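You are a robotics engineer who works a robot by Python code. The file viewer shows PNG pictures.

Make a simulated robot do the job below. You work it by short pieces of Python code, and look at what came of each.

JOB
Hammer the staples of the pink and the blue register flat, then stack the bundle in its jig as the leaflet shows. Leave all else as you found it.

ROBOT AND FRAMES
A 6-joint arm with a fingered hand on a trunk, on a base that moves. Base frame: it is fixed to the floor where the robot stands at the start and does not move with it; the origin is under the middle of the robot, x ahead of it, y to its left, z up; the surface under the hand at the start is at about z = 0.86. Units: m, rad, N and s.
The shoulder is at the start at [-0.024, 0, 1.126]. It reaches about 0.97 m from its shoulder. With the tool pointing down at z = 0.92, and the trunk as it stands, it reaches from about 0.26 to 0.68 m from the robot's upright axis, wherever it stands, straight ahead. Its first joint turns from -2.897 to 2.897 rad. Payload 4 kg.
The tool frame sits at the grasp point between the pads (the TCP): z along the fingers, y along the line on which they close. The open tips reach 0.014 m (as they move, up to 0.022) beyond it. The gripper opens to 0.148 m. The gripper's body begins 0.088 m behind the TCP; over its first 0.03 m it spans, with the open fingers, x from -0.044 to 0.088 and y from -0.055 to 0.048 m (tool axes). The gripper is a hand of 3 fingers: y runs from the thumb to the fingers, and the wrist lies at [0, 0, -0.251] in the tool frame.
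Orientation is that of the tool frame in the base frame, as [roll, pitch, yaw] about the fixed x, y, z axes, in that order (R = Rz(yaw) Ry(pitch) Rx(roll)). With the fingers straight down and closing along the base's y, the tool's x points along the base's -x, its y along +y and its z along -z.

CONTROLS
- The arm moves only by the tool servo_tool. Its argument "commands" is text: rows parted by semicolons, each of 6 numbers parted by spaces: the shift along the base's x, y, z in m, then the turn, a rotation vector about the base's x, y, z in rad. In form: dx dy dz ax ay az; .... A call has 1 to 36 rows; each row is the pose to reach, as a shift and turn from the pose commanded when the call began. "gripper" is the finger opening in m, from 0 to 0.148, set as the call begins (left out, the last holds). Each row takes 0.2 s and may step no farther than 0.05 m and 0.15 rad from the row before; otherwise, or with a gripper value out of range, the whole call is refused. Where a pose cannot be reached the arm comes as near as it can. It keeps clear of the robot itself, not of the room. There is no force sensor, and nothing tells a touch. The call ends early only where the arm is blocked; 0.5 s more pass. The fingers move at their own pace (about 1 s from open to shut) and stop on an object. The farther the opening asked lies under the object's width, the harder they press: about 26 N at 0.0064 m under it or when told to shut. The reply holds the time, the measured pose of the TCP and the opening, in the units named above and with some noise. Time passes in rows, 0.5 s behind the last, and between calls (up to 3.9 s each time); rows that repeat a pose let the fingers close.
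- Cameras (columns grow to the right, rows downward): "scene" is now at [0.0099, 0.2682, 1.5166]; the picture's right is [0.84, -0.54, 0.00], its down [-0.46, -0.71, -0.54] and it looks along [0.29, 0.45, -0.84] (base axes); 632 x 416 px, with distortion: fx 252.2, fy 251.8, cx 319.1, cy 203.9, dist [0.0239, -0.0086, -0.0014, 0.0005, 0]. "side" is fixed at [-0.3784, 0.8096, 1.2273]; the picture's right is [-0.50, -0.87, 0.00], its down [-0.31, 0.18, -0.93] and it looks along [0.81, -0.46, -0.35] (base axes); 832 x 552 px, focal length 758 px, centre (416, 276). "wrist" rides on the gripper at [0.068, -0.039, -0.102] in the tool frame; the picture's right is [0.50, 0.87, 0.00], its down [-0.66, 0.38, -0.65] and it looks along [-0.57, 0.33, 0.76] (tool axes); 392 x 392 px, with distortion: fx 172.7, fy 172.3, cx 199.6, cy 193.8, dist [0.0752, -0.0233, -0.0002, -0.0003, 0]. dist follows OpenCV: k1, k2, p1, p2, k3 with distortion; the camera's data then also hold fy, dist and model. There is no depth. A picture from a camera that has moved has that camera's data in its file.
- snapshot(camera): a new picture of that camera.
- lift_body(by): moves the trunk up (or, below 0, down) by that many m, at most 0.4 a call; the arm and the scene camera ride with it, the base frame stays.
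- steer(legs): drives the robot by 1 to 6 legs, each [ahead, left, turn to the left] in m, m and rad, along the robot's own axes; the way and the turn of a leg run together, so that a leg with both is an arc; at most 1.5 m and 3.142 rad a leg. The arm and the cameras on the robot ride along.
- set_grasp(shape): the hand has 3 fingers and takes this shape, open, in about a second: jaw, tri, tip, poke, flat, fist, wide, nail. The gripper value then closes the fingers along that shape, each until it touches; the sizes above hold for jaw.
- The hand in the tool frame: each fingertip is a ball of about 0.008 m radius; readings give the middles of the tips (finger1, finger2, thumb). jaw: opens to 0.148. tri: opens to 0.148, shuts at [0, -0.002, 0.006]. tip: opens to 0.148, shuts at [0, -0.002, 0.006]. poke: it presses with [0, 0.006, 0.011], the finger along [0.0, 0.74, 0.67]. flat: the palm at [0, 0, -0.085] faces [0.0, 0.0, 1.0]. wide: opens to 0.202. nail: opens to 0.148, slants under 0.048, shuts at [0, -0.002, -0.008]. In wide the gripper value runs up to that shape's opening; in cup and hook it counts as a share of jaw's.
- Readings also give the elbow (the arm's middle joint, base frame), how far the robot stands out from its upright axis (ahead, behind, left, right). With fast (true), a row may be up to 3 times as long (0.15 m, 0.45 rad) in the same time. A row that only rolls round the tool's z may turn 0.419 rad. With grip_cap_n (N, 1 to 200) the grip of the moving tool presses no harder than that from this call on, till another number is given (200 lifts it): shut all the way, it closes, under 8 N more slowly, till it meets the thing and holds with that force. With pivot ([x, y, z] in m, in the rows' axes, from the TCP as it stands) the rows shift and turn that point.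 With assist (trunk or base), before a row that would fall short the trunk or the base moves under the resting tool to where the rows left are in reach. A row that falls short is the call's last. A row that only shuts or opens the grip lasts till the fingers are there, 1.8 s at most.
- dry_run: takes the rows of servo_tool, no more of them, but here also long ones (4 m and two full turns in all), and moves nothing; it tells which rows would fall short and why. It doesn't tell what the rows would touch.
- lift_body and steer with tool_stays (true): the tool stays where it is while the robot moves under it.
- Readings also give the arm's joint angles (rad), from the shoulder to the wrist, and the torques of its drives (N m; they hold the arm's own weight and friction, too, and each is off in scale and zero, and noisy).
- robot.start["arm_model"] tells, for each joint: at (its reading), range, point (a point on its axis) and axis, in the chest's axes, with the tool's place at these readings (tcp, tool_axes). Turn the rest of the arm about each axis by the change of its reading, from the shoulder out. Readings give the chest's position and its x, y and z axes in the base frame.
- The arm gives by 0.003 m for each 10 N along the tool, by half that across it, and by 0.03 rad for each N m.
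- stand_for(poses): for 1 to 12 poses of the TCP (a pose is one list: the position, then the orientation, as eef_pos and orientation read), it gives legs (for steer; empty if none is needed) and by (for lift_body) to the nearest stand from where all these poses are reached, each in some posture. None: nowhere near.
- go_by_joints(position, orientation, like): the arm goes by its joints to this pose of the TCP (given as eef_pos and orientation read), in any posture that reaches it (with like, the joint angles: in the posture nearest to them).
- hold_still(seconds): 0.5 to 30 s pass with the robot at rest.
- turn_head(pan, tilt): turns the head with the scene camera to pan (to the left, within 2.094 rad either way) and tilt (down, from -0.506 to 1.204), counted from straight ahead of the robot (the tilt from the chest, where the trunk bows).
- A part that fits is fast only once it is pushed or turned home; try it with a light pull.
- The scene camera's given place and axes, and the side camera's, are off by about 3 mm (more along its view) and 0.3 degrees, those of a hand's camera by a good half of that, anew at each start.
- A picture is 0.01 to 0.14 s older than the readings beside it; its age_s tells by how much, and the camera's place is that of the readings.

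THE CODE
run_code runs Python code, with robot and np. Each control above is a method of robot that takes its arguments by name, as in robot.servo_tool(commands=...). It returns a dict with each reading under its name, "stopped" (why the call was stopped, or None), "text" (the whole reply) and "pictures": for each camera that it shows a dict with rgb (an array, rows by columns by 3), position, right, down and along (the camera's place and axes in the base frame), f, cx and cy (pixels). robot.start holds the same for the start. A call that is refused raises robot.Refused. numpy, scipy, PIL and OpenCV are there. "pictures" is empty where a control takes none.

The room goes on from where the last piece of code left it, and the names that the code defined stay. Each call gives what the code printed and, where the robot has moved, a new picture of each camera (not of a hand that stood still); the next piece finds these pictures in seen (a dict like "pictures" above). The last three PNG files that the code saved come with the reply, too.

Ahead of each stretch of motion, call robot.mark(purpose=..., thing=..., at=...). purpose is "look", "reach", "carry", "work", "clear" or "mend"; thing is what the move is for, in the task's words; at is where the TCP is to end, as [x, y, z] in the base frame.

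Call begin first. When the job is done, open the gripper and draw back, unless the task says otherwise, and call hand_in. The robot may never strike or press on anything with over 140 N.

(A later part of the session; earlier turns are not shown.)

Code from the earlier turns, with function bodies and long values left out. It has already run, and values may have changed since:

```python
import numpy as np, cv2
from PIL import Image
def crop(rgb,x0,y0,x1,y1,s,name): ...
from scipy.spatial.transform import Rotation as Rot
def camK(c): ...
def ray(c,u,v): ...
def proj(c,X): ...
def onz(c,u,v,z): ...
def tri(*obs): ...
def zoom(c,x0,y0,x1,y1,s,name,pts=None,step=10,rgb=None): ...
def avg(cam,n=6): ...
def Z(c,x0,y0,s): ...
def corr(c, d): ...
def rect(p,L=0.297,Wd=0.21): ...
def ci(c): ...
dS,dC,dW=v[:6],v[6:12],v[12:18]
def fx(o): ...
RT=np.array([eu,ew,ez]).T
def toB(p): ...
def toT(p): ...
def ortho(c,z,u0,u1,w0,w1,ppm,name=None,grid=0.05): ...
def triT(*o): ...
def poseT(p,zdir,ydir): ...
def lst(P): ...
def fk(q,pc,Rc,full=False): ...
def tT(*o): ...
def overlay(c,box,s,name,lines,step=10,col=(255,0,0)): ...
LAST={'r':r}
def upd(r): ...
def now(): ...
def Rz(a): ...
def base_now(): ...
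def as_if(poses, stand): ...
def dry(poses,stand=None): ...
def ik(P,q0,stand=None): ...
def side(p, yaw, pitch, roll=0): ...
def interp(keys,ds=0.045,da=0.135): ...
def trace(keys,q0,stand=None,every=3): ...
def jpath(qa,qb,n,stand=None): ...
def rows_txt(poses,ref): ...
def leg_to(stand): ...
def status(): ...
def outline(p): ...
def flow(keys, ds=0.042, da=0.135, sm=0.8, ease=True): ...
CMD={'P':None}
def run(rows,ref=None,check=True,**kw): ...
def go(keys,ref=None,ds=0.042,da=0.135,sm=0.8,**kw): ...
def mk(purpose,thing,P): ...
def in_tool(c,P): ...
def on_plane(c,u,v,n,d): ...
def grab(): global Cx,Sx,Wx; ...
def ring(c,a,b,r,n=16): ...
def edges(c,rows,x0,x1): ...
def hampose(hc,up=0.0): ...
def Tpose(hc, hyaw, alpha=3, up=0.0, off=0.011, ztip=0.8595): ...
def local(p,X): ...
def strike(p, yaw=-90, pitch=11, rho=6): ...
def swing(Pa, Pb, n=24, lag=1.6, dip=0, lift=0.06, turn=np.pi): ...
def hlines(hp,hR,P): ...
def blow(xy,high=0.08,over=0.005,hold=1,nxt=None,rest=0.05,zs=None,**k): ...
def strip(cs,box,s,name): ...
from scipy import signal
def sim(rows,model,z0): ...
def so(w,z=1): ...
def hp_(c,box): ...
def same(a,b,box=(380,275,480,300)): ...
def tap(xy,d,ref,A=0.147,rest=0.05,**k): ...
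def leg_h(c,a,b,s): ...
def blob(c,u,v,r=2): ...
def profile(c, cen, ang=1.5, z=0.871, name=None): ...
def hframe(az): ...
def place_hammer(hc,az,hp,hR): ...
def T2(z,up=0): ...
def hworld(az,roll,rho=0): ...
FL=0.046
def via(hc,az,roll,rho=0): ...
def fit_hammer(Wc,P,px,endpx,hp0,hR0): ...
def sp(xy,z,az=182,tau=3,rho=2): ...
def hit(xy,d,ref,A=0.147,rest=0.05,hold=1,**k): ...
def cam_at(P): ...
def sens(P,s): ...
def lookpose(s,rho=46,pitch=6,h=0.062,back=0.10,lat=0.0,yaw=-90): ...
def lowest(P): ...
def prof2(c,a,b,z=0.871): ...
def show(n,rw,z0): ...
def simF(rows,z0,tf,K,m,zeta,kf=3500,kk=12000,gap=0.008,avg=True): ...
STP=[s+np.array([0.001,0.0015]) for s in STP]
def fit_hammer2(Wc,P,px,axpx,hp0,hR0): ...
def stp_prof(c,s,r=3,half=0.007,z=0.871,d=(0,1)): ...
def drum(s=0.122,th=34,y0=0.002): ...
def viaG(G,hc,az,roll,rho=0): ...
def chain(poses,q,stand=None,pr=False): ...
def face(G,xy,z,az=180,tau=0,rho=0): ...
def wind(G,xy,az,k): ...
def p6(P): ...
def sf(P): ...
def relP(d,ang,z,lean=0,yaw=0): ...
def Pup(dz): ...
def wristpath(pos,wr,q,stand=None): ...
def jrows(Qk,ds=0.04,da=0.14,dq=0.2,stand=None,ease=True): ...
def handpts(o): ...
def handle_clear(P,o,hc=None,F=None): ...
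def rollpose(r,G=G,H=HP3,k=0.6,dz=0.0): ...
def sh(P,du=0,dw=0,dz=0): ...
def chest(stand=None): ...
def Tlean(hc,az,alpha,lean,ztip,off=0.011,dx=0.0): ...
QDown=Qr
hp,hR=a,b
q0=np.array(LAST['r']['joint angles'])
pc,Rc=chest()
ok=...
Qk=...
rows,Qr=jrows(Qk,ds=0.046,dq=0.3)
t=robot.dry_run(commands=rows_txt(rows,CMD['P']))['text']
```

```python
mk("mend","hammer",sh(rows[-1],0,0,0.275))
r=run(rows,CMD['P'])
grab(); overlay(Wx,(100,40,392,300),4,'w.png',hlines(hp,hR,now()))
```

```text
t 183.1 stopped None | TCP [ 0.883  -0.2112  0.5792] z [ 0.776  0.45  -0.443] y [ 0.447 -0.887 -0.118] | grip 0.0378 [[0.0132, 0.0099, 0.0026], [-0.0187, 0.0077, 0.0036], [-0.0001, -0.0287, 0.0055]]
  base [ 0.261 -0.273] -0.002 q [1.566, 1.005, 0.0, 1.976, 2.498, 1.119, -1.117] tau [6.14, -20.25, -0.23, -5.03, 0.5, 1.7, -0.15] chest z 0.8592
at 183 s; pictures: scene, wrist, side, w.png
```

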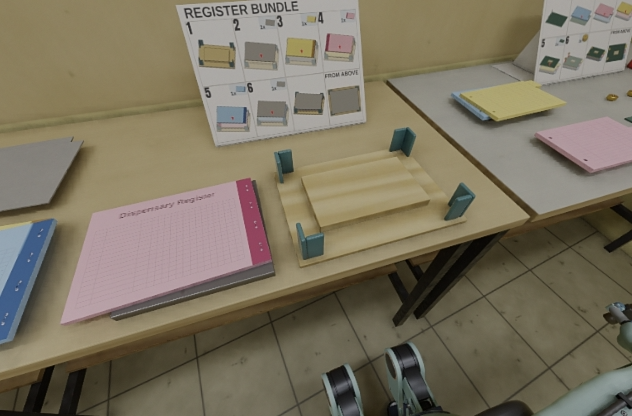

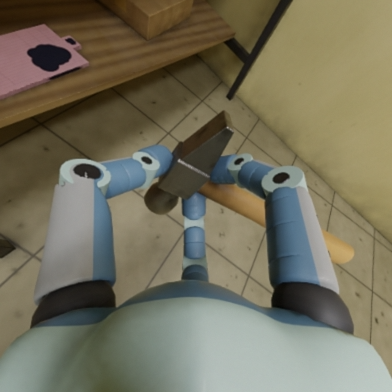

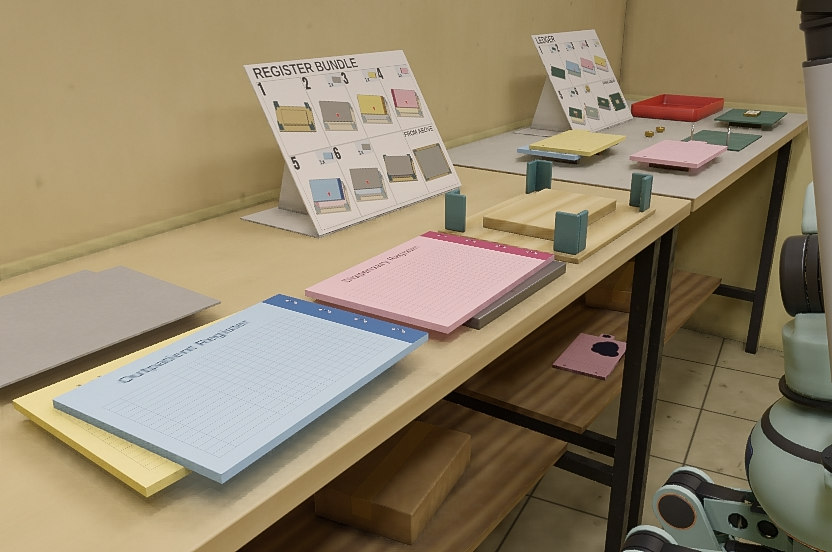

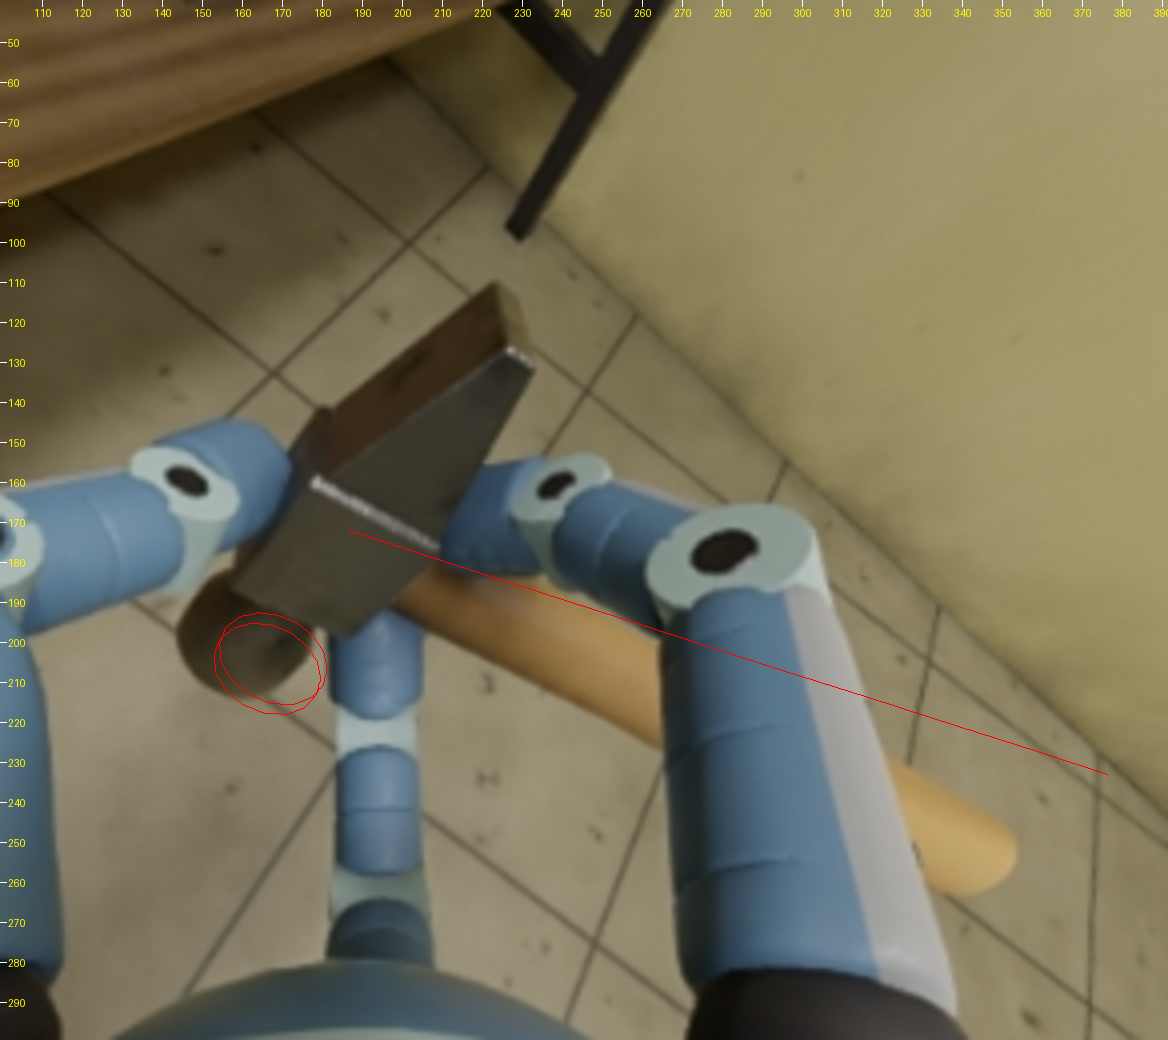

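```python
P=now()
px8=np.array([(177.5,160),(209,176),(186,198.5),(157,186),(226,126.5),(233,131),(223,110),(180,141)])+0.5
for _ in range(4): hp,hR,res=fit_hammer(Wx,P,px8,(344,254),hp,hR)
print(hp.round(4),hR.round(3),res)
r=upd(robot.lift_body(by=0.275)); status(); CMD['P']=now()
grab(); overlay(Wx,(100,40,392,300),4,'w.png',hlines(hp,hR,now()))
```

```text
[-0.0029 -0.012   0.0077] [[-0.987 -0.077 -0.142]
 [-0.086  0.995  0.055]
 [ 0.137  0.066 -0.988]] [ 1.2 -0.9  0.1 -0.1 -0.   0.7 -0.7  0.1 -0.5  0.2 -0.1  0.7 -0.1 -0.5
  0.1 -0.1  0.1 -0.1 -0.   0.   0. ]
t 186.8 stopped None | TCP [ 0.8814 -0.2147  0.8528] z [ 0.78   0.447 -0.438] y [ 0.448 -0.887 -0.11 ] | grip 0.0389 [[0.0141, 0.0101, 0.0028], [-0.0178, 0.0072, 0.0026], [-0.0001, -0.0287, 0.0055]]
  base [ 0.261 -0.274] -0.002 q [1.581, 0.997, 0.0, 1.983, 2.513, 1.052, -1.222] tau [3.44, -22.19, -0.23, -4.7, 0.21, 2.01, -0.11] chest z 1.1289
at 187 s; pictures: scene, wrist, side, w.png
```

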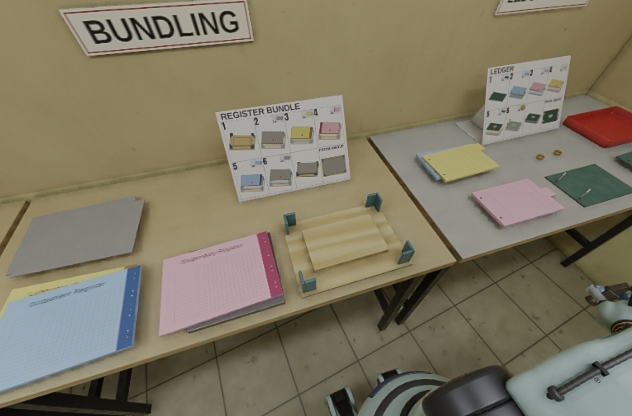

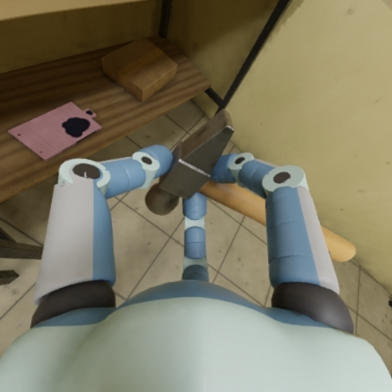

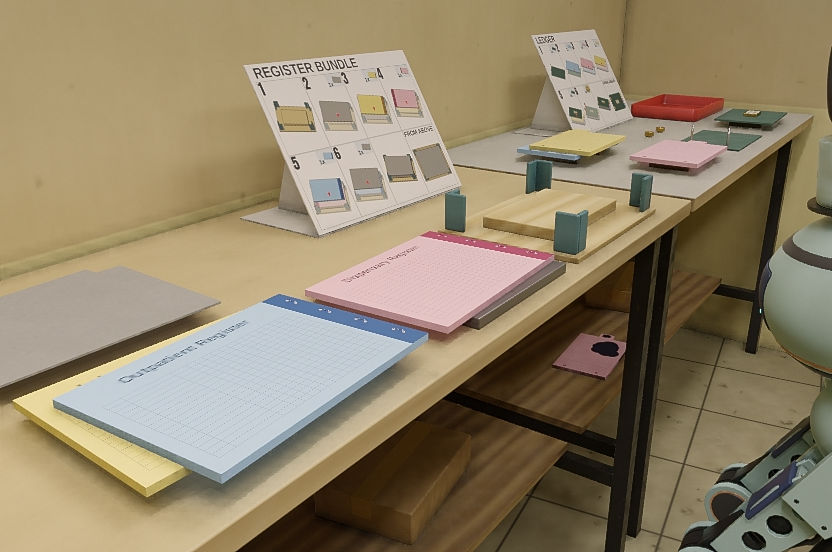

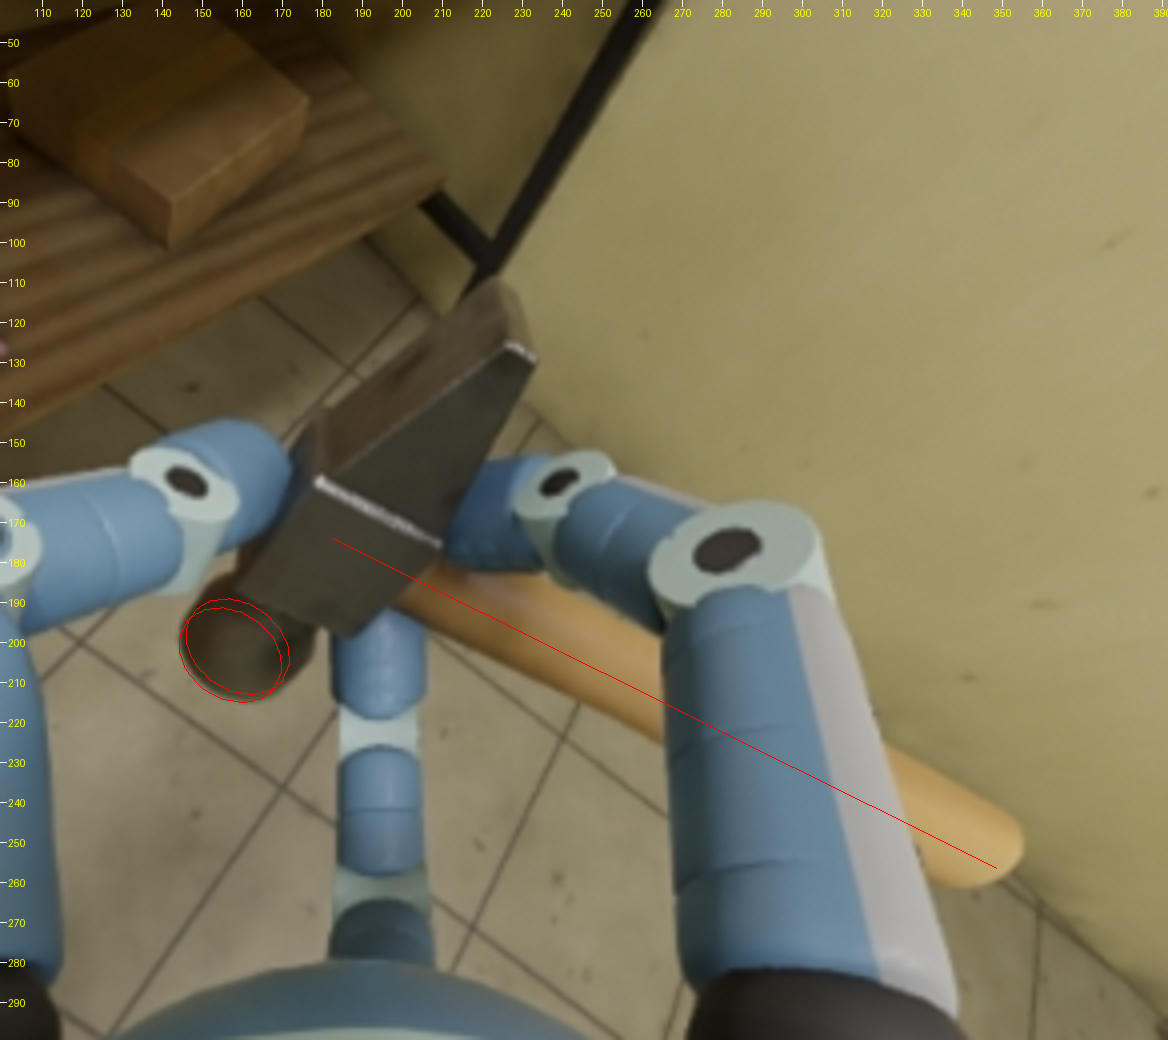

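```python
ZS=0.873
Ps=sp(STP[2],ZS,270,8,2); print(toT(Ps[0]),RT.T@Ps[1],lowest(Ps))
for st in ((-0.25,-0.50,0),(-0.30,-0.45,0)):
    for s in (STP[1],STP[2],STP[3]):
        q,e=ik(sp(s,ZS,270,8,2),np.array([0.7,1,0,1.8,2.3,1.2,-1.3]),st); Q,e=chain([sp(s,ZS+h,270,8,2) for h in (-0.08,0,0.148,0.26)],q,st); print(st,Q[1].round(2),(Q[2]-Q[1]).round(2),Q[3].round(2),round(e,4))
mk("carry","hammer",sp(STP[2],ZS+0.06,270,8,2))
r=upd(robot.steer(legs=[leg_to((-0.25,-0.50,0))])); status(); CMD['P']=now()
grab(); overlay(Wx,(100,40,392,300),4,'w.png',hlines(hp,hR,now()))
```

```text
[0.05188113 0.17283835 0.92492811] [[-0.11037264  0.99098031  0.07599933]
 [ 0.27814357 -0.0426134   0.95959379]
 [ 0.95417715  0.12705162 -0.27093145]] (np.float64(0.8711), np.float64(0.8837))
(-0.25, -0.5, 0) [ 0.6   0.88  0.    1.77  2.52  1.01 -1.41] [ 0.02 -0.32  0.    0.07 -0.15 -0.19  0.22] [ 0.64  0.37  0.    1.78  2.14  0.67 -0.89] 0.0
(-0.25, -0.5, 0) [ 0.55  0.93  0.    1.61  2.54  0.9  -1.36] [ 0.02 -0.3   0.    0.07 -0.16 -0.17  0.22] [ 0.58  0.46  0.    1.61  2.12  0.59 -0.83] 0.0
(-0.25, -0.5, 0) [ 0.5   1.    0.    1.42  2.53  0.79 -1.3 ] [ 0.02 -0.28  0.    0.07 -0.18 -0.16  0.22] [ 0.53  0.56  0.    1.42  2.05  0.51 -0.73] 0.0
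(-0.3, -0.45, 0) [ 0.74  0.88  0.    1.8   2.38  1.08 -1.38] [ 0.03 -0.32  0.    0.07 -0.16 -0.16  0.24] [ 0.79  0.36  0.    1.8   2.01  0.79 -0.84] 0.0
(-0.3, -0.45, 0) [ 0.67  0.92  0.    1.65  2.41  0.98 -1.32] [ 0.02 -0.31  0.    0.07 -0.16 -0.15  0.23] [ 0.71  0.44  0.    1.66  2.01  0.71 -0.78] 0.0
(-0.3, -0.45, 0) [ 0.62  0.98  0.    1.49  2.42  0.88 -1.26] [ 0.02 -0.29  0.    0.07 -0.18 -0.14  0.24] [ 0.65  0.53  0.    1.49  1.98  0.63 -0.71] 0.0
t 191.9 stopped None | TCP [ 0.3712 -0.4348  0.8528] z [ 0.771  0.461 -0.439] y [ 0.463 -0.879 -0.111] | grip 0.0393 [[0.0141, 0.0101, 0.0028], [-0.0178, 0.0072, 0.0026], [-0.0001, -0.0287, 0.0055]]
  base [-0.253 -0.506] 0.014 q [1.58, 0.995, 0.0, 1.983, 2.515, 1.052, -1.22] tau [3.71, -21.66, -0.37, -5.2, 0.24, 1.85, -0.13] chest z 1.1269
at 192 s; pictures: scene, wrist, side, w.png
```

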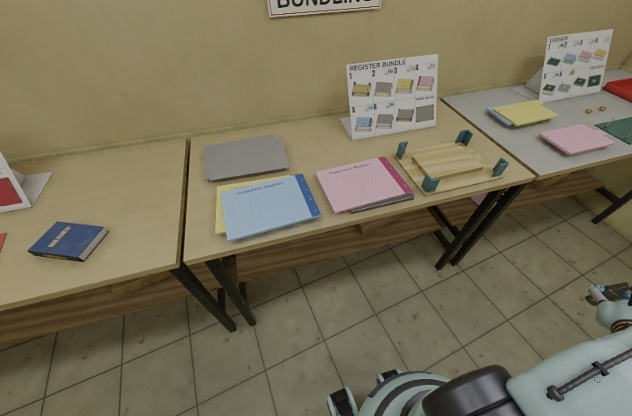

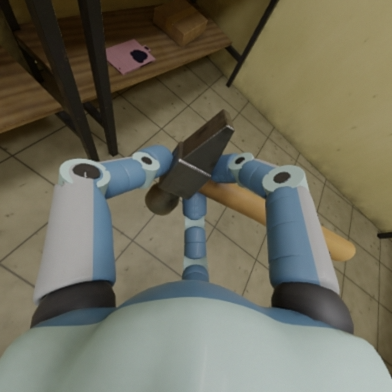

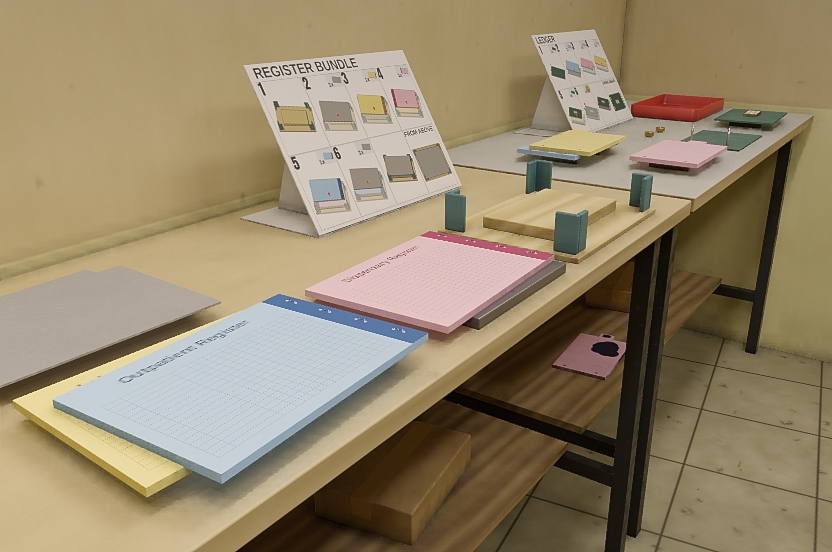

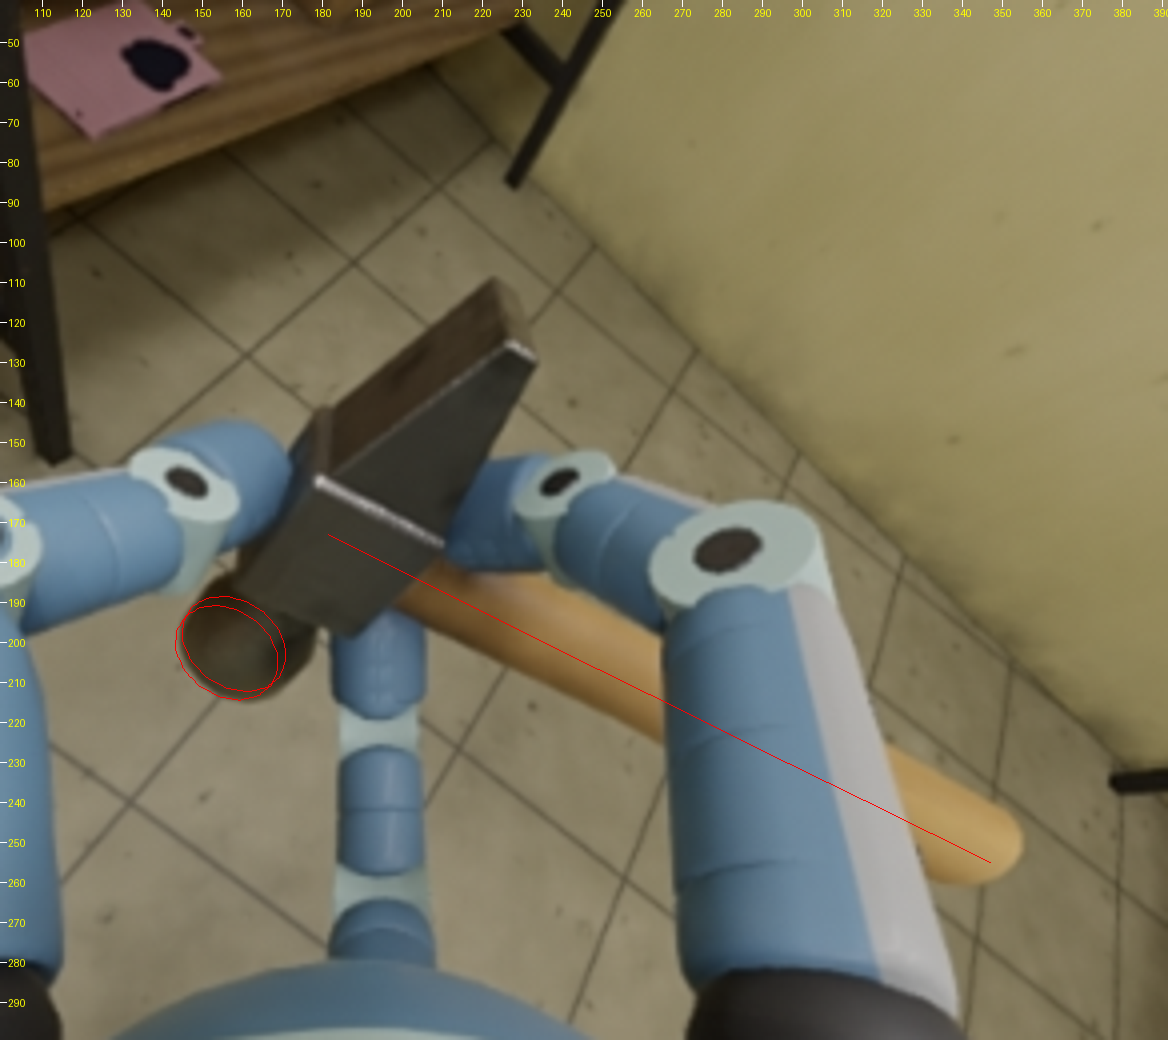

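```python
q0=np.array(LAST['r']['joint angles'])
Ph=sp(STP[2],0.892,270,8,2); Pa=sp([STP[2][0]+0.01,STP[2][1]-0.02],0.975,270,8,2)
qa,e=ik(Pa,np.array([0.6,0.7,0,1.7,2.4,0.8,-1.2])); print(qa.round(2),e)
qm=(q0+qa)/2; qm[1]-=0.12
ks,Qr=jrows([q0,qm,qa],ds=0.045,ease=True)
ks[-1]=Pa
rows=flow([CMD['P']]+ks+[Ph],ds=0.045,da=0.14,sm=0.5); print(len(rows))
for P in rows[::2]: print(toT(P[0]+P[1]@(hp+FL*hR[:,0])).round(3),toT(P[0]+P[1]@(hp+0.243*hR[:,1])).round(3))
mk("carry","hammer",Ph)
r=run(rows,CMD['P'])
grab(); overlay(Wx,(60,80,300,330),4,'w.png',hlines(hp,hR,now())+[[[s[0],s[1]-0.007,0.871],[s[0],s[1]+0.007,0.871]] for s in STP])
overlay(Sx,(400,150,620,300),5,'s.png',hlines(hp,hR,now())+[[[s[0],s[1]-0.007,0.871],[s[0],s[1]+0.007,0.871]] for s in STP[:0]])
```

```text
[ 0.6   0.7   0.    1.71  2.42  0.82 -1.23] 7.747858286700859e-08
20
[ 0.358 -0.401  0.817] [ 0.498 -0.605  0.813]
[ 0.368 -0.33   0.861] [ 0.531 -0.516  0.87 ]
[ 0.364 -0.256  0.901] [ 0.547 -0.422  0.923]
[ 0.346 -0.18   0.934] [ 0.546 -0.323  0.965]
[ 0.312 -0.105  0.953] [ 0.527 -0.222  0.992]
[ 0.266 -0.034  0.961] [ 0.492 -0.123  1.004]
[0.21  0.03  0.966] [ 0.445 -0.03   1.013]
[0.147 0.088 0.97 ] [0.387 0.056 1.021]
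[0.078 0.138 0.973] [0.32  0.134 1.026]
[0.045 0.169 0.911] [0.286 0.175 0.965]
t 197.1 stopped None | TCP [0.0522 0.1734 0.9426] z [ 0.081  0.959 -0.273] y [ 0.991 -0.048  0.125] | grip 0.0393 [[0.0174, 0.0082, 0.004], [-0.0191, 0.0074, 0.0032], [-0.0001, -0.0287, 0.0055]]
  base [-0.253 -0.506] 0.014 q [0.553, 0.895, 0.0, 1.606, 2.534, 0.867, -1.335] tau [2.44, -25.35, -0.2, -7.93, 0.44, 1.95, -0.19] chest z 1.1295
at 197 s; pictures: scene, wrist, side, w.png, s.png
```

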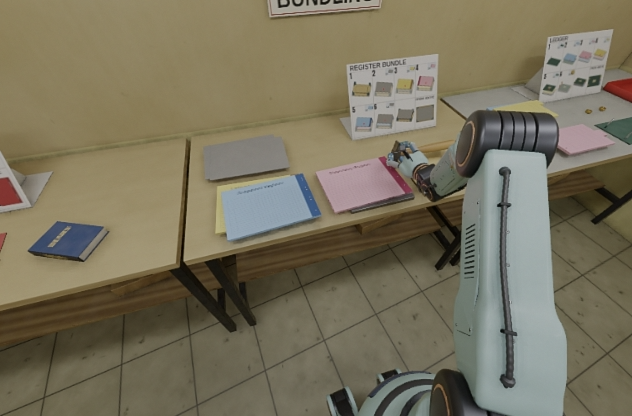

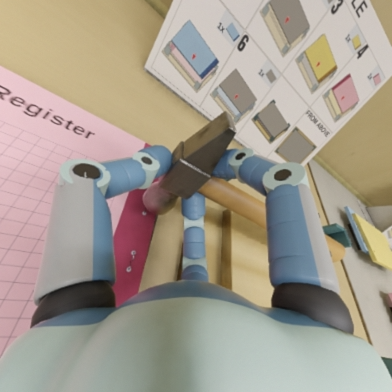

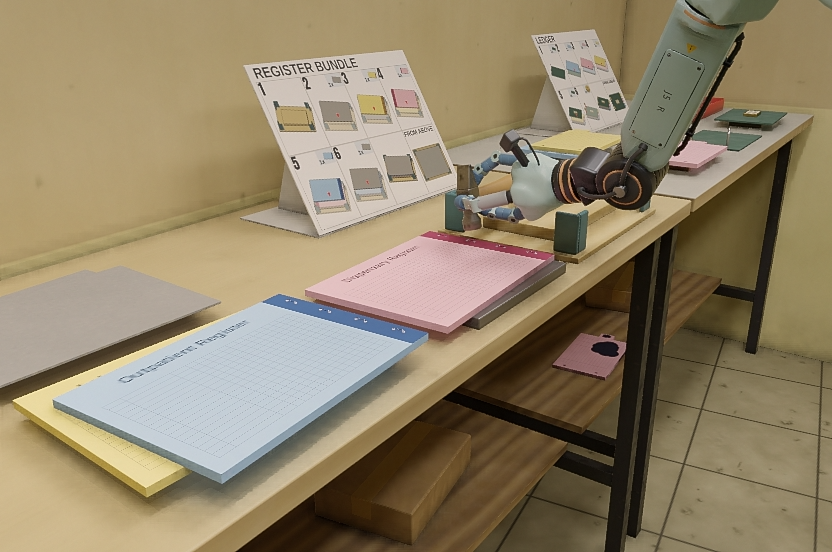

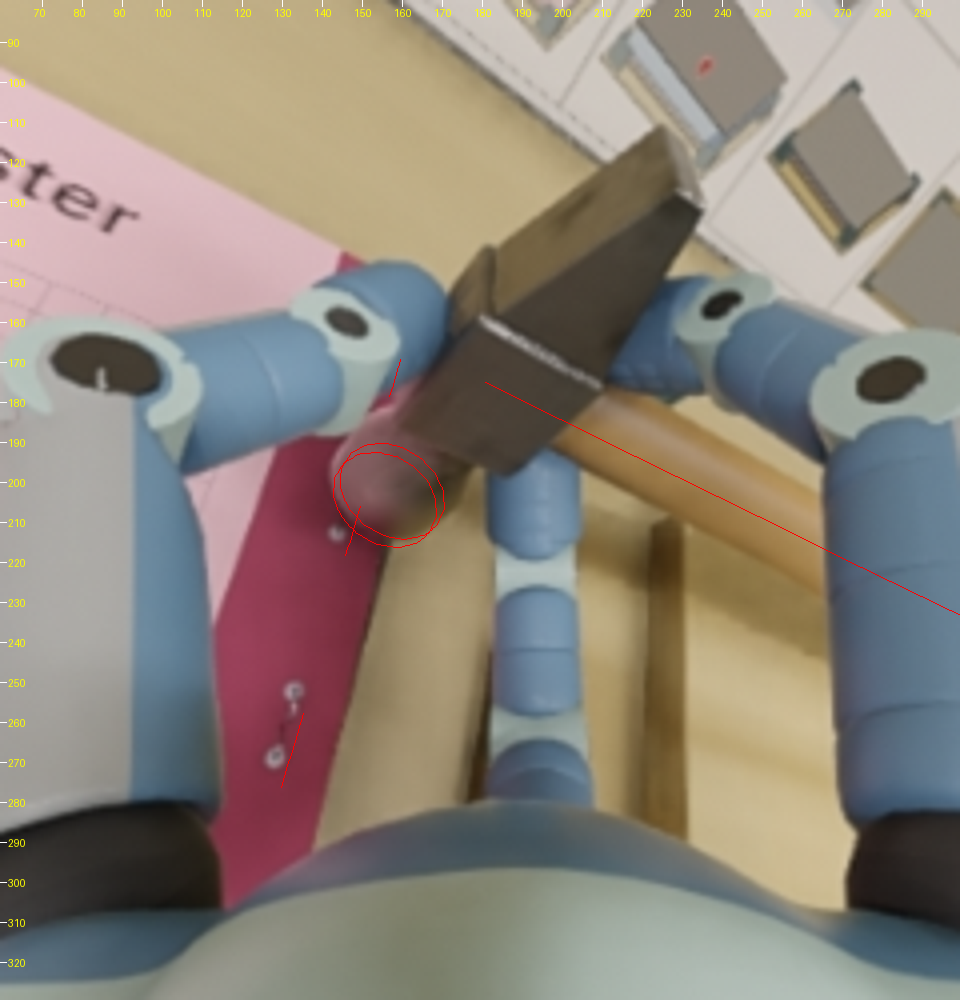

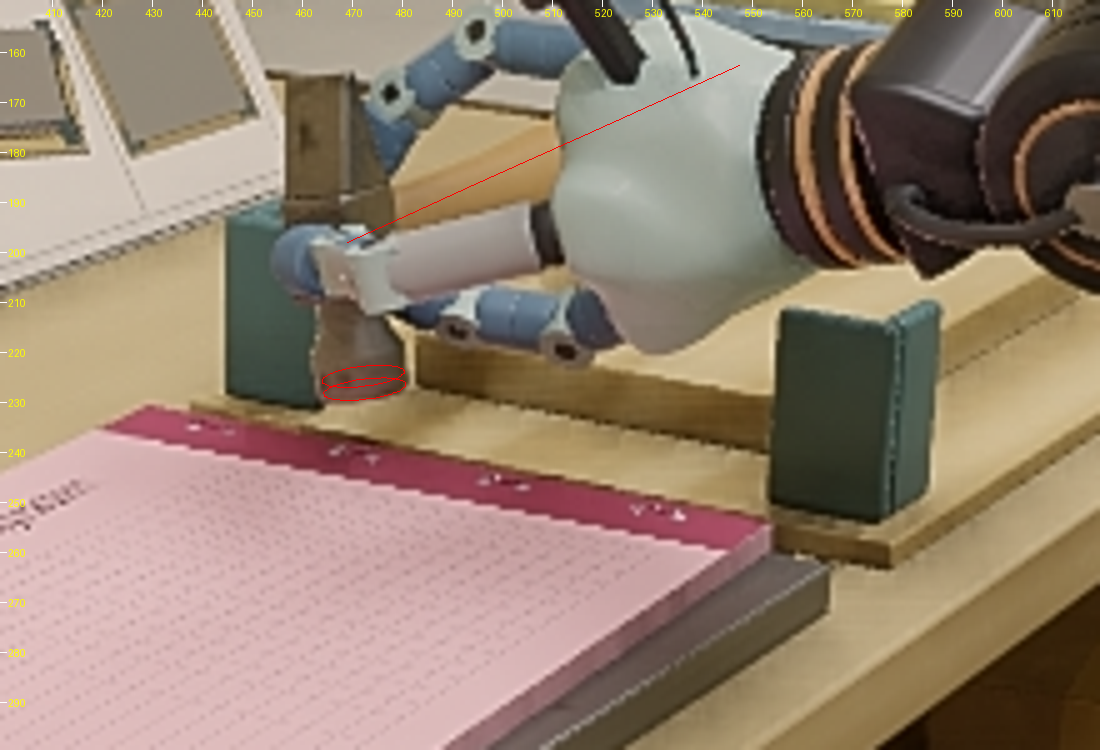

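```python
grab()
Image.fromarray(Sx['rgb']).save('s.png'); Image.fromarray(Cx['rgb']).save('c.png')
Image.fromarray(Wx['rgb']).resize((1176,1176),Image.BICUBIC).save('w.png')
status(); print(STP, ZS, FL, hp, hR)
```

```text
t 197.1 stopped None | TCP [0.0522 0.1734 0.9426] z [ 0.081  0.959 -0.273] y [ 0.991 -0.048  0.125] | grip 0.0393 [[0.0174, 0.0082, 0.004], [-0.0191, 0.0074, 0.0032], [-0.0001, -0.0287, 0.0055]]
  base [-0.253 -0.506] 0.014 q [0.553, 0.895, 0.0, 1.606, 2.534, 0.867, -1.335] tau [2.44, -25.35, -0.2, -7.93, 0.44, 1.95, -0.19] chest z 1.1295
[array([0.0455, 0.0735]), array([0.0443, 0.123 ]), array([0.043 , 0.1735]), array([0.042 , 0.2228])] 0.873 0.046 [-0.00293452 -0.01198651  0.00767934] [[-0.98684013 -0.0770051  -0.14218572]
 [-0.08555975  0.99481067  0.05505683]
 [ 0.13720821  0.06649766 -0.98830763]]
at 197 s; pictures: s.png, c.png, w.png
```

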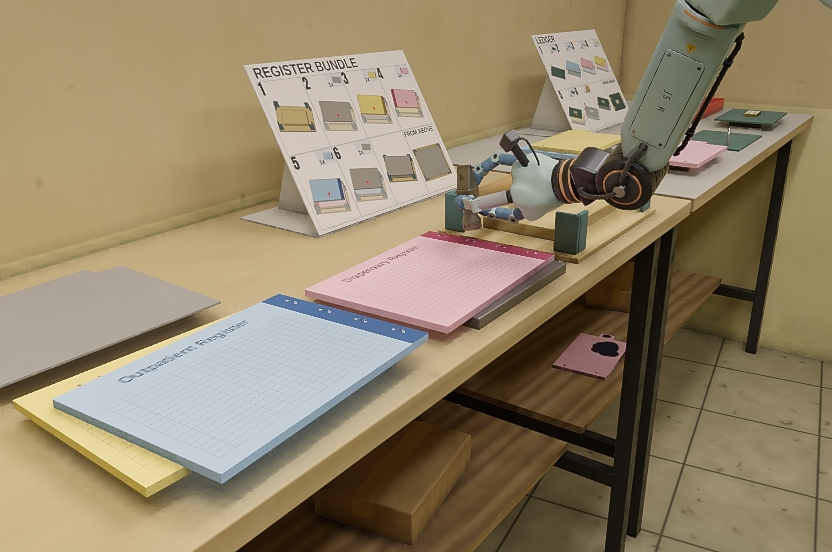

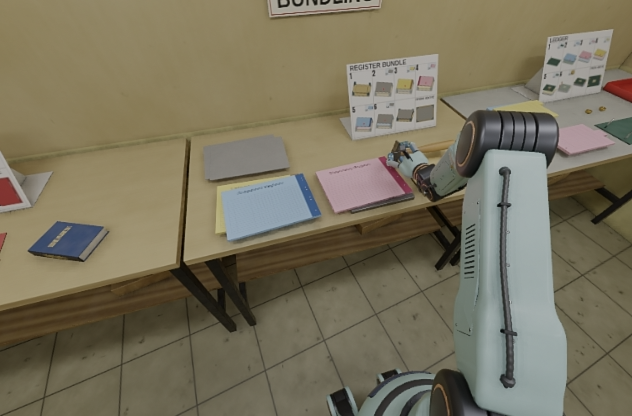

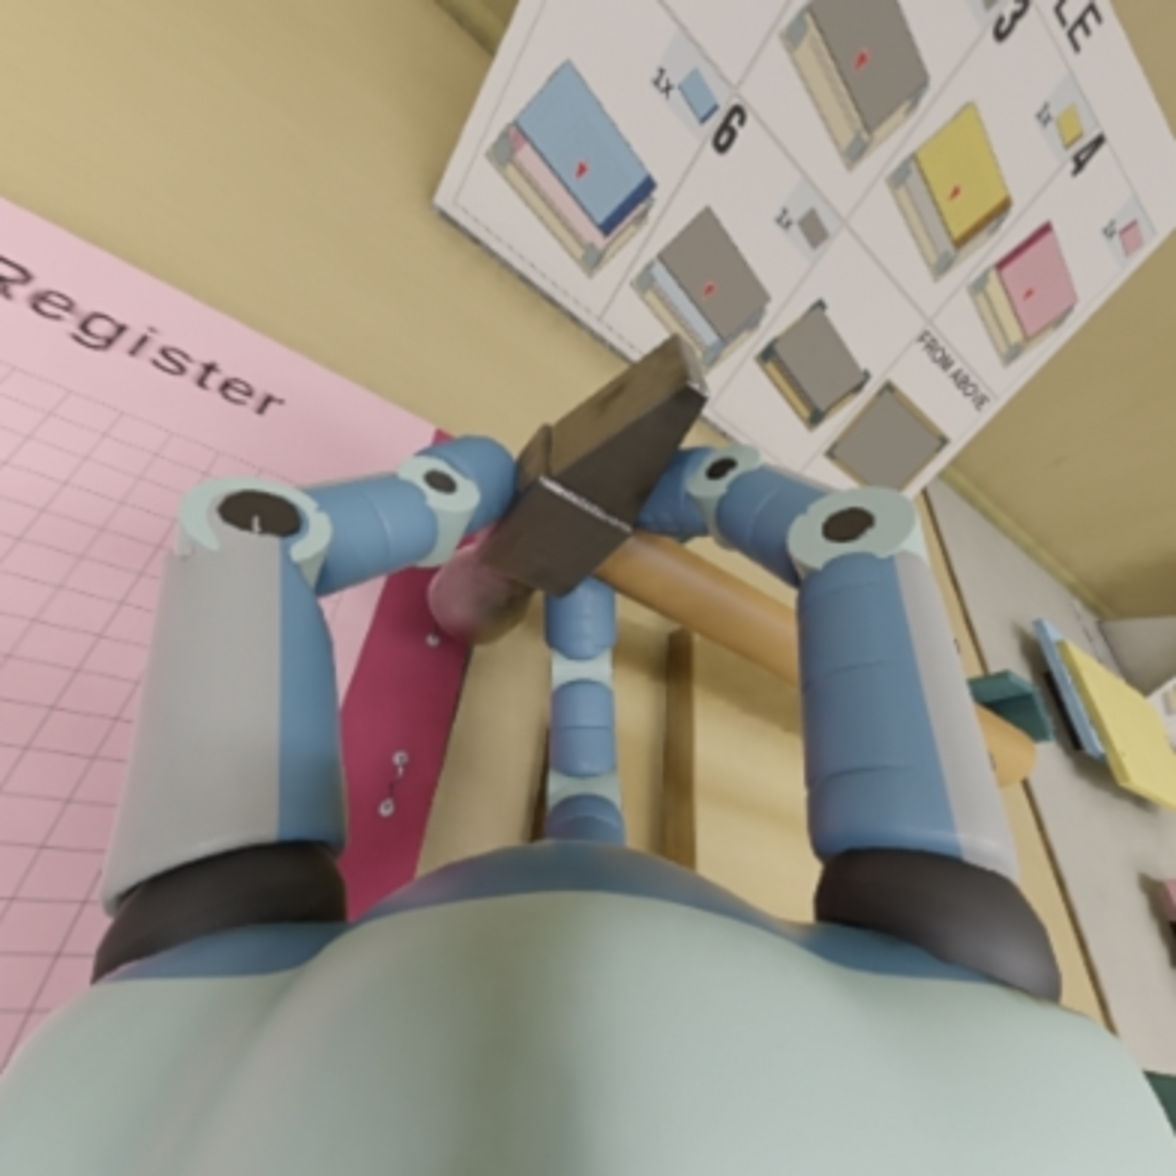

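```python
P=now()
for px in [(133,252),(128,268.5),(143.5,213)]:
    b=blob(Wx,*px,2); b=blob(Wx,*b,2); print(b,toT(onz(Wx,*b,0.8715)).round(4))
print('face',toT(P[0]+P[1]@(hp+FL*hR[:,0])).round(4), 'axis', (RT.T@P[1]@hR[:,0]).round(3), lowest(P))
overlay(Wx,(100,130,260,290),7,'w.png',hlines(hp,hR,P))
overlay(Sx,(410,150,580,290),7,'s.png',hlines(hp,hR,P)+[[(s[0],s[1]-0.007,0.8715),(s[0],s[1]+0.007,0.8715)] for s in STP])
zoom(Sx,410,200,580,290,7,'s2.png')
```

```text
(np.float64(132.8083321847354), np.float64(252.72680215017533)) [0.0402 0.1338 0.8715]
(np.float64(128.5254337751913), np.float64(269.9601788985882)) [0.0412 0.1205 0.8715]
(np.float64(143.94255845300103), np.float64(213.58512826120327)) [0.039  0.1707 0.8715]
face [0.0427 0.174  0.8907] axis [ 0.031 -0.141 -0.989] (np.float64(0.8887), np.float64(0.9014))
at 197 s; pictures: w.png, s.png, s2.png
```

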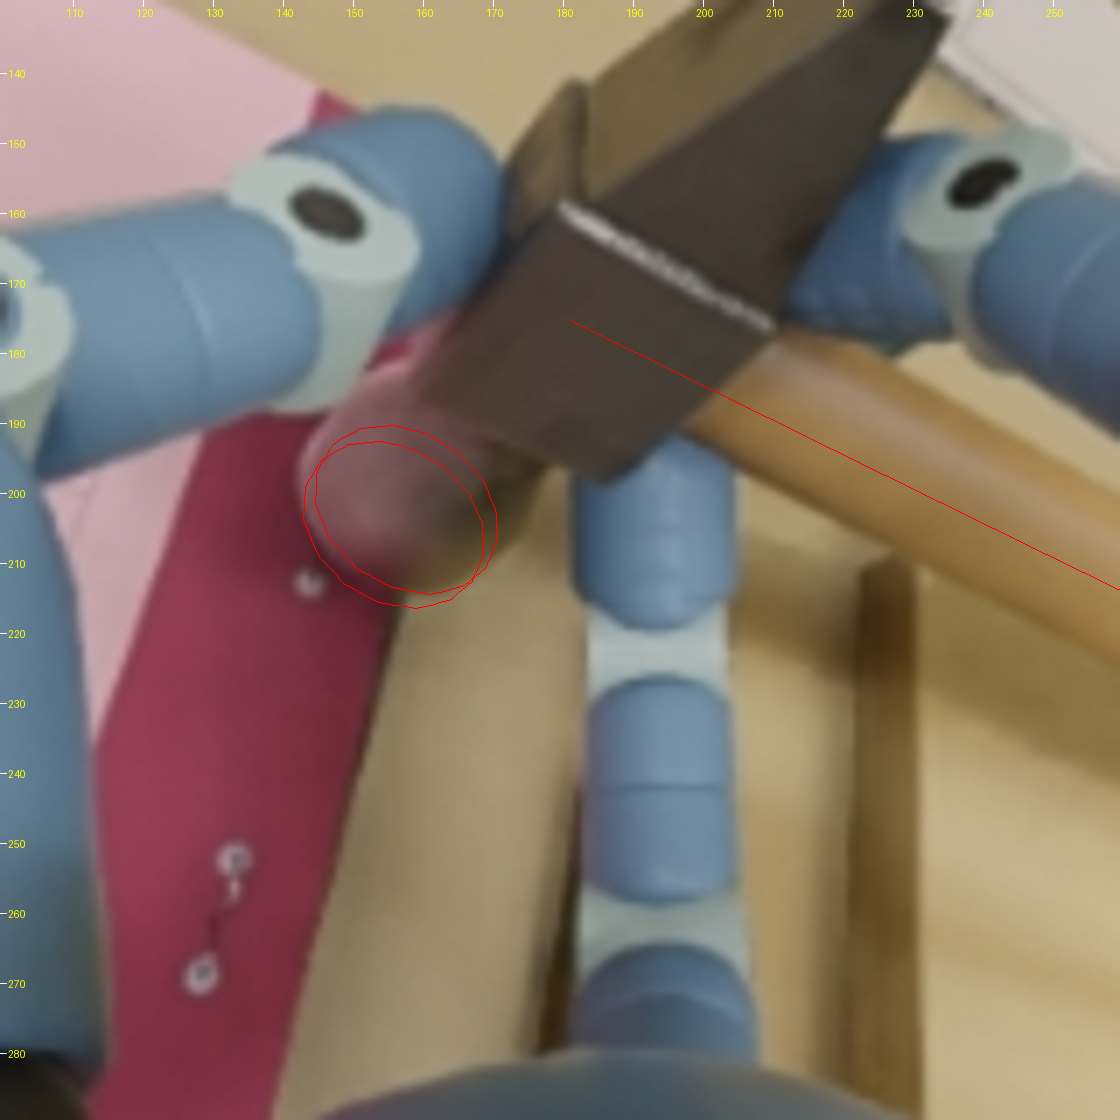

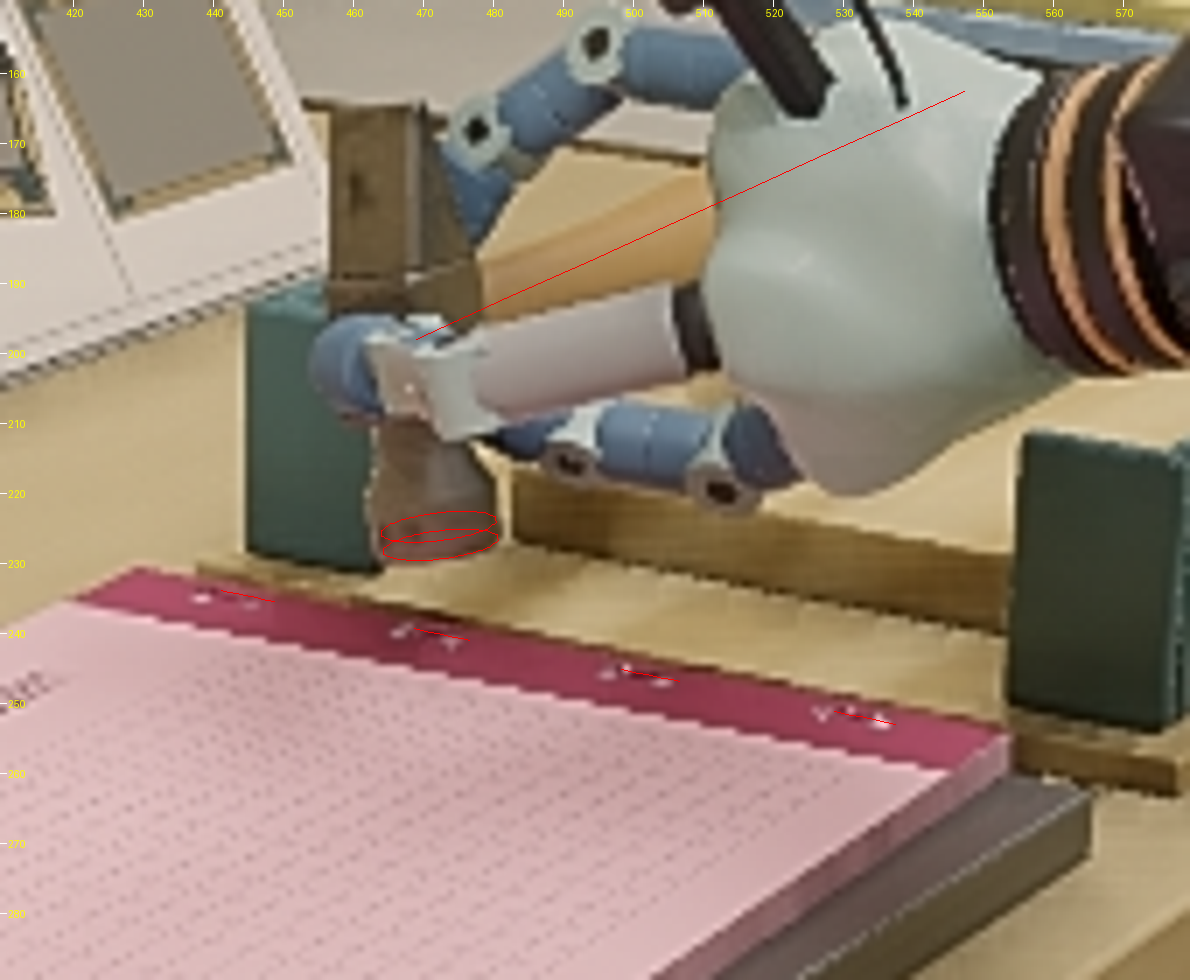

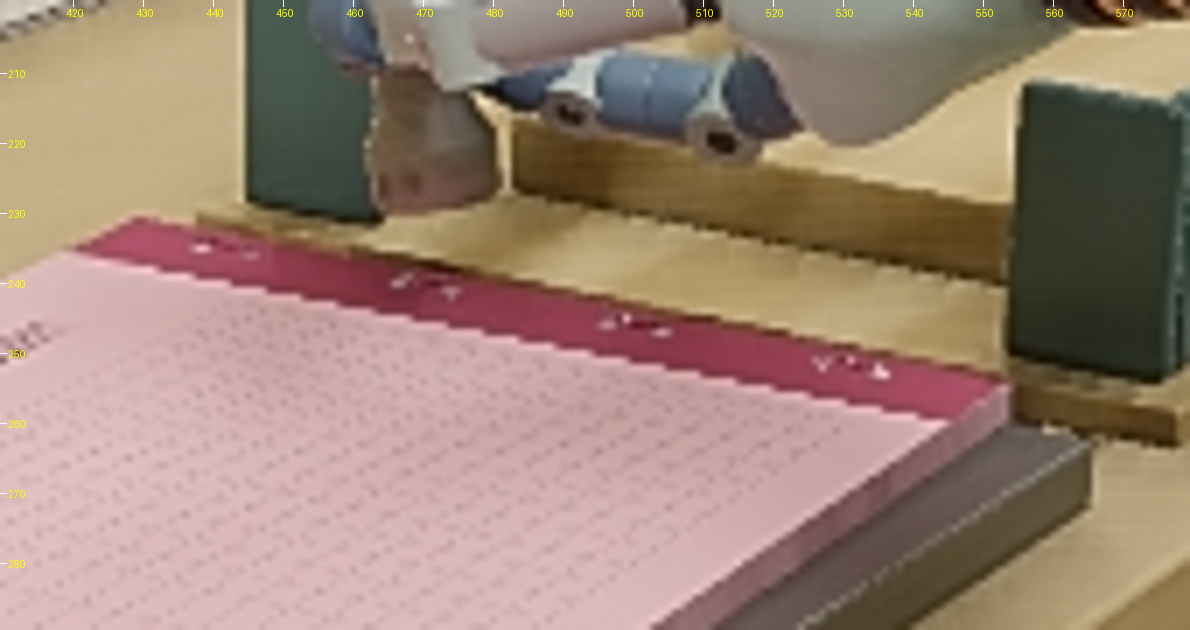

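```python
STP=[np.array([0.0432,0.0768]),np.array([0.0415,0.1268]),np.array([0.040,0.1768]),np.array([0.0385,0.2266])]
S0=corr(avg('side',12),dS)
def stps(c,name='s2.png',z=0.8715,pts=None,ref=None):
    pts=STP if pts is None else pts
    rowsi=[]
    for cc in ([c] if ref is None else [ref,c]):
        ims=[]
        for s in pts[::-1]:
            u,v=proj(cc,toB([s[0],s[1],z]))[0]; x,y=int(round(u)),int(round(v))
            ims.append(np.array(Image.fromarray(cc['rgb'][y-7:y+6,x-10:x+10]).resize((300,195),Image.BICUBIC)))
        rowsi.append(np.concatenate(ims,1))
    Image.fromarray(np.concatenate(rowsi,0)).save(name)
stps(S0)
for m in [signal.lti([1],[0.2,1]),signal.lti([1],[0.01,0.2,1]),signal.lti([1],[0.0025,0.1,1])]:
    for d in (0.045,0.06,0.075,0.09):
        print(d,np.round(sim([-d+0.148,-d,-d+0.148,0.03],m,-d+0.296),2))
```

```text
0.045 [-30.26   0.     3.08]
0.06 [-30.17   0.     2.07]
0.075 [-18.75   0.     1.07]
0.09 [-3.75  0.    0.06]
0.045 [-30.02   0.     1.56]
0.06 [-17.74   0.     1.11]
0.075 [-2.74  0.    0.66]
0.09 [12.26  0.34  0.2 ]
0.045 [2.34 0.2  0.03]
0.06 [17.34  0.53  0.02]
0.075 [3.234e+01 6.600e-01 1.000e-02]
0.09 [4.734e+01 7.200e-01 1.000e-02]
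at 197 s; pictures: s2.png
```

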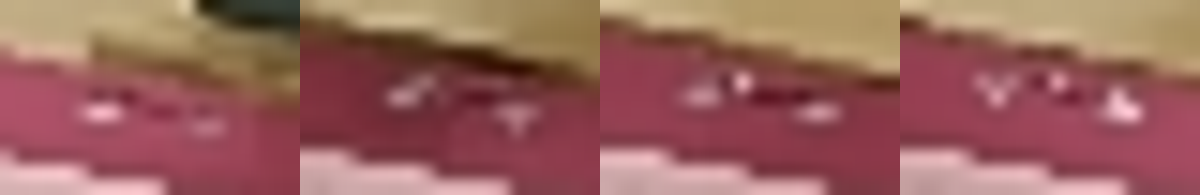

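```python
def blow(xy,d,ref,n=1,A=0.148,az=270,tau=8,rho=2,end=None,wind=True):
    f=lambda z: sp(xy,ZS+z,az,tau,rho)
    top=f(2*A-d); rows=[]
    if wind and (np.linalg.norm(top[0]-ref[0])>0.02 or Rot.from_matrix(top[1]@ref[1].T).magnitude()>0.03):
        rows=flow([ref,top],ds=0.075,da=0.15)
    for i in range(n):
        rows+=[f(A-d),f(-d),f(A-d)]
        if i<n-1 or end is None: rows+=[top]
    if end is not None: rows+=end
    return rows
aim=lambda i: STP[i]+np.array([0,-0.002])
rows=blow(aim(2),0.045,CMD['P'])
print(len(rows),[round(float(r[0][2]),3) for r in rows])
robot.mark(purpose='work',thing='hammer the staples of the pink register',at=[round(float(x),4) for x in sp(aim(2),ZS,270,8,2)[0]])
r=run(rows,CMD['P'],fast=True)
print(r['text'][:600])
grab(); P=now()
S1=corr(avg('side',12),dS); stps(S1,ref=S0)
overlay(Wx,(100,100,300,290),5,'w.png',hlines(hp,hR,P))
```

```text
9 [0.976, 1.034, 1.092, 1.15, 1.176, 1.028, 0.88, 1.028, 1.176]
t 200.2 stopped None | TCP [0.0439 0.1799 1.1805] z [ 0.077  0.96  -0.268] y [ 0.991 -0.043  0.128] | grip 0.0394 [[0.0179, 0.0142, 0.0049], [-0.017, 0.0067, 0.0021], [0.0, -0.0274, 0.0048]]
  base [-0.253 -0.506] 0.014 q [0.569, 0.475, 0.0, 1.593, 2.149, 0.576, -0.853] tau [2.12, -22.01, -0.11, -10.82, 0.58, 1.32, -0.15] chest z 1.1295
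time: 200.2
eef_pos: [0.5334, 0.1987, 1.1805]
orientation: [2.698, -1.269, 0.816]
gripper_width: 0.0394
shape: jaw
fingertips: [[0.0179, 0.0142, 0.0049], [-0.017, 0.0067, 0.0021], [0.0, -0.0274, 0.0048]]
joint angles: [0.569, 0.475, 0.0, 1.593, 2.149, 0.576, -0.853]
joint torques: [2.12, -22.01, -0.11, -10.82, 0.58, 1.32, -0.15]
elbow: [0.0037, 0.1648, 1.4102]
joints allow a turn about the tool's z of: [3.84, -2.094]
trunk travel left (down, up): [-0.274, 0.043]
robot x, y, heading: [-0.2134, 0.18, 0.448]
stands out: [0.701, 0.278, 0.353, 0.348]
chest position: [-0.2616, 0.1544, 1.1295]
chest
at 200 s; pictures: scene, wrist, side, s2.png, w.png
```

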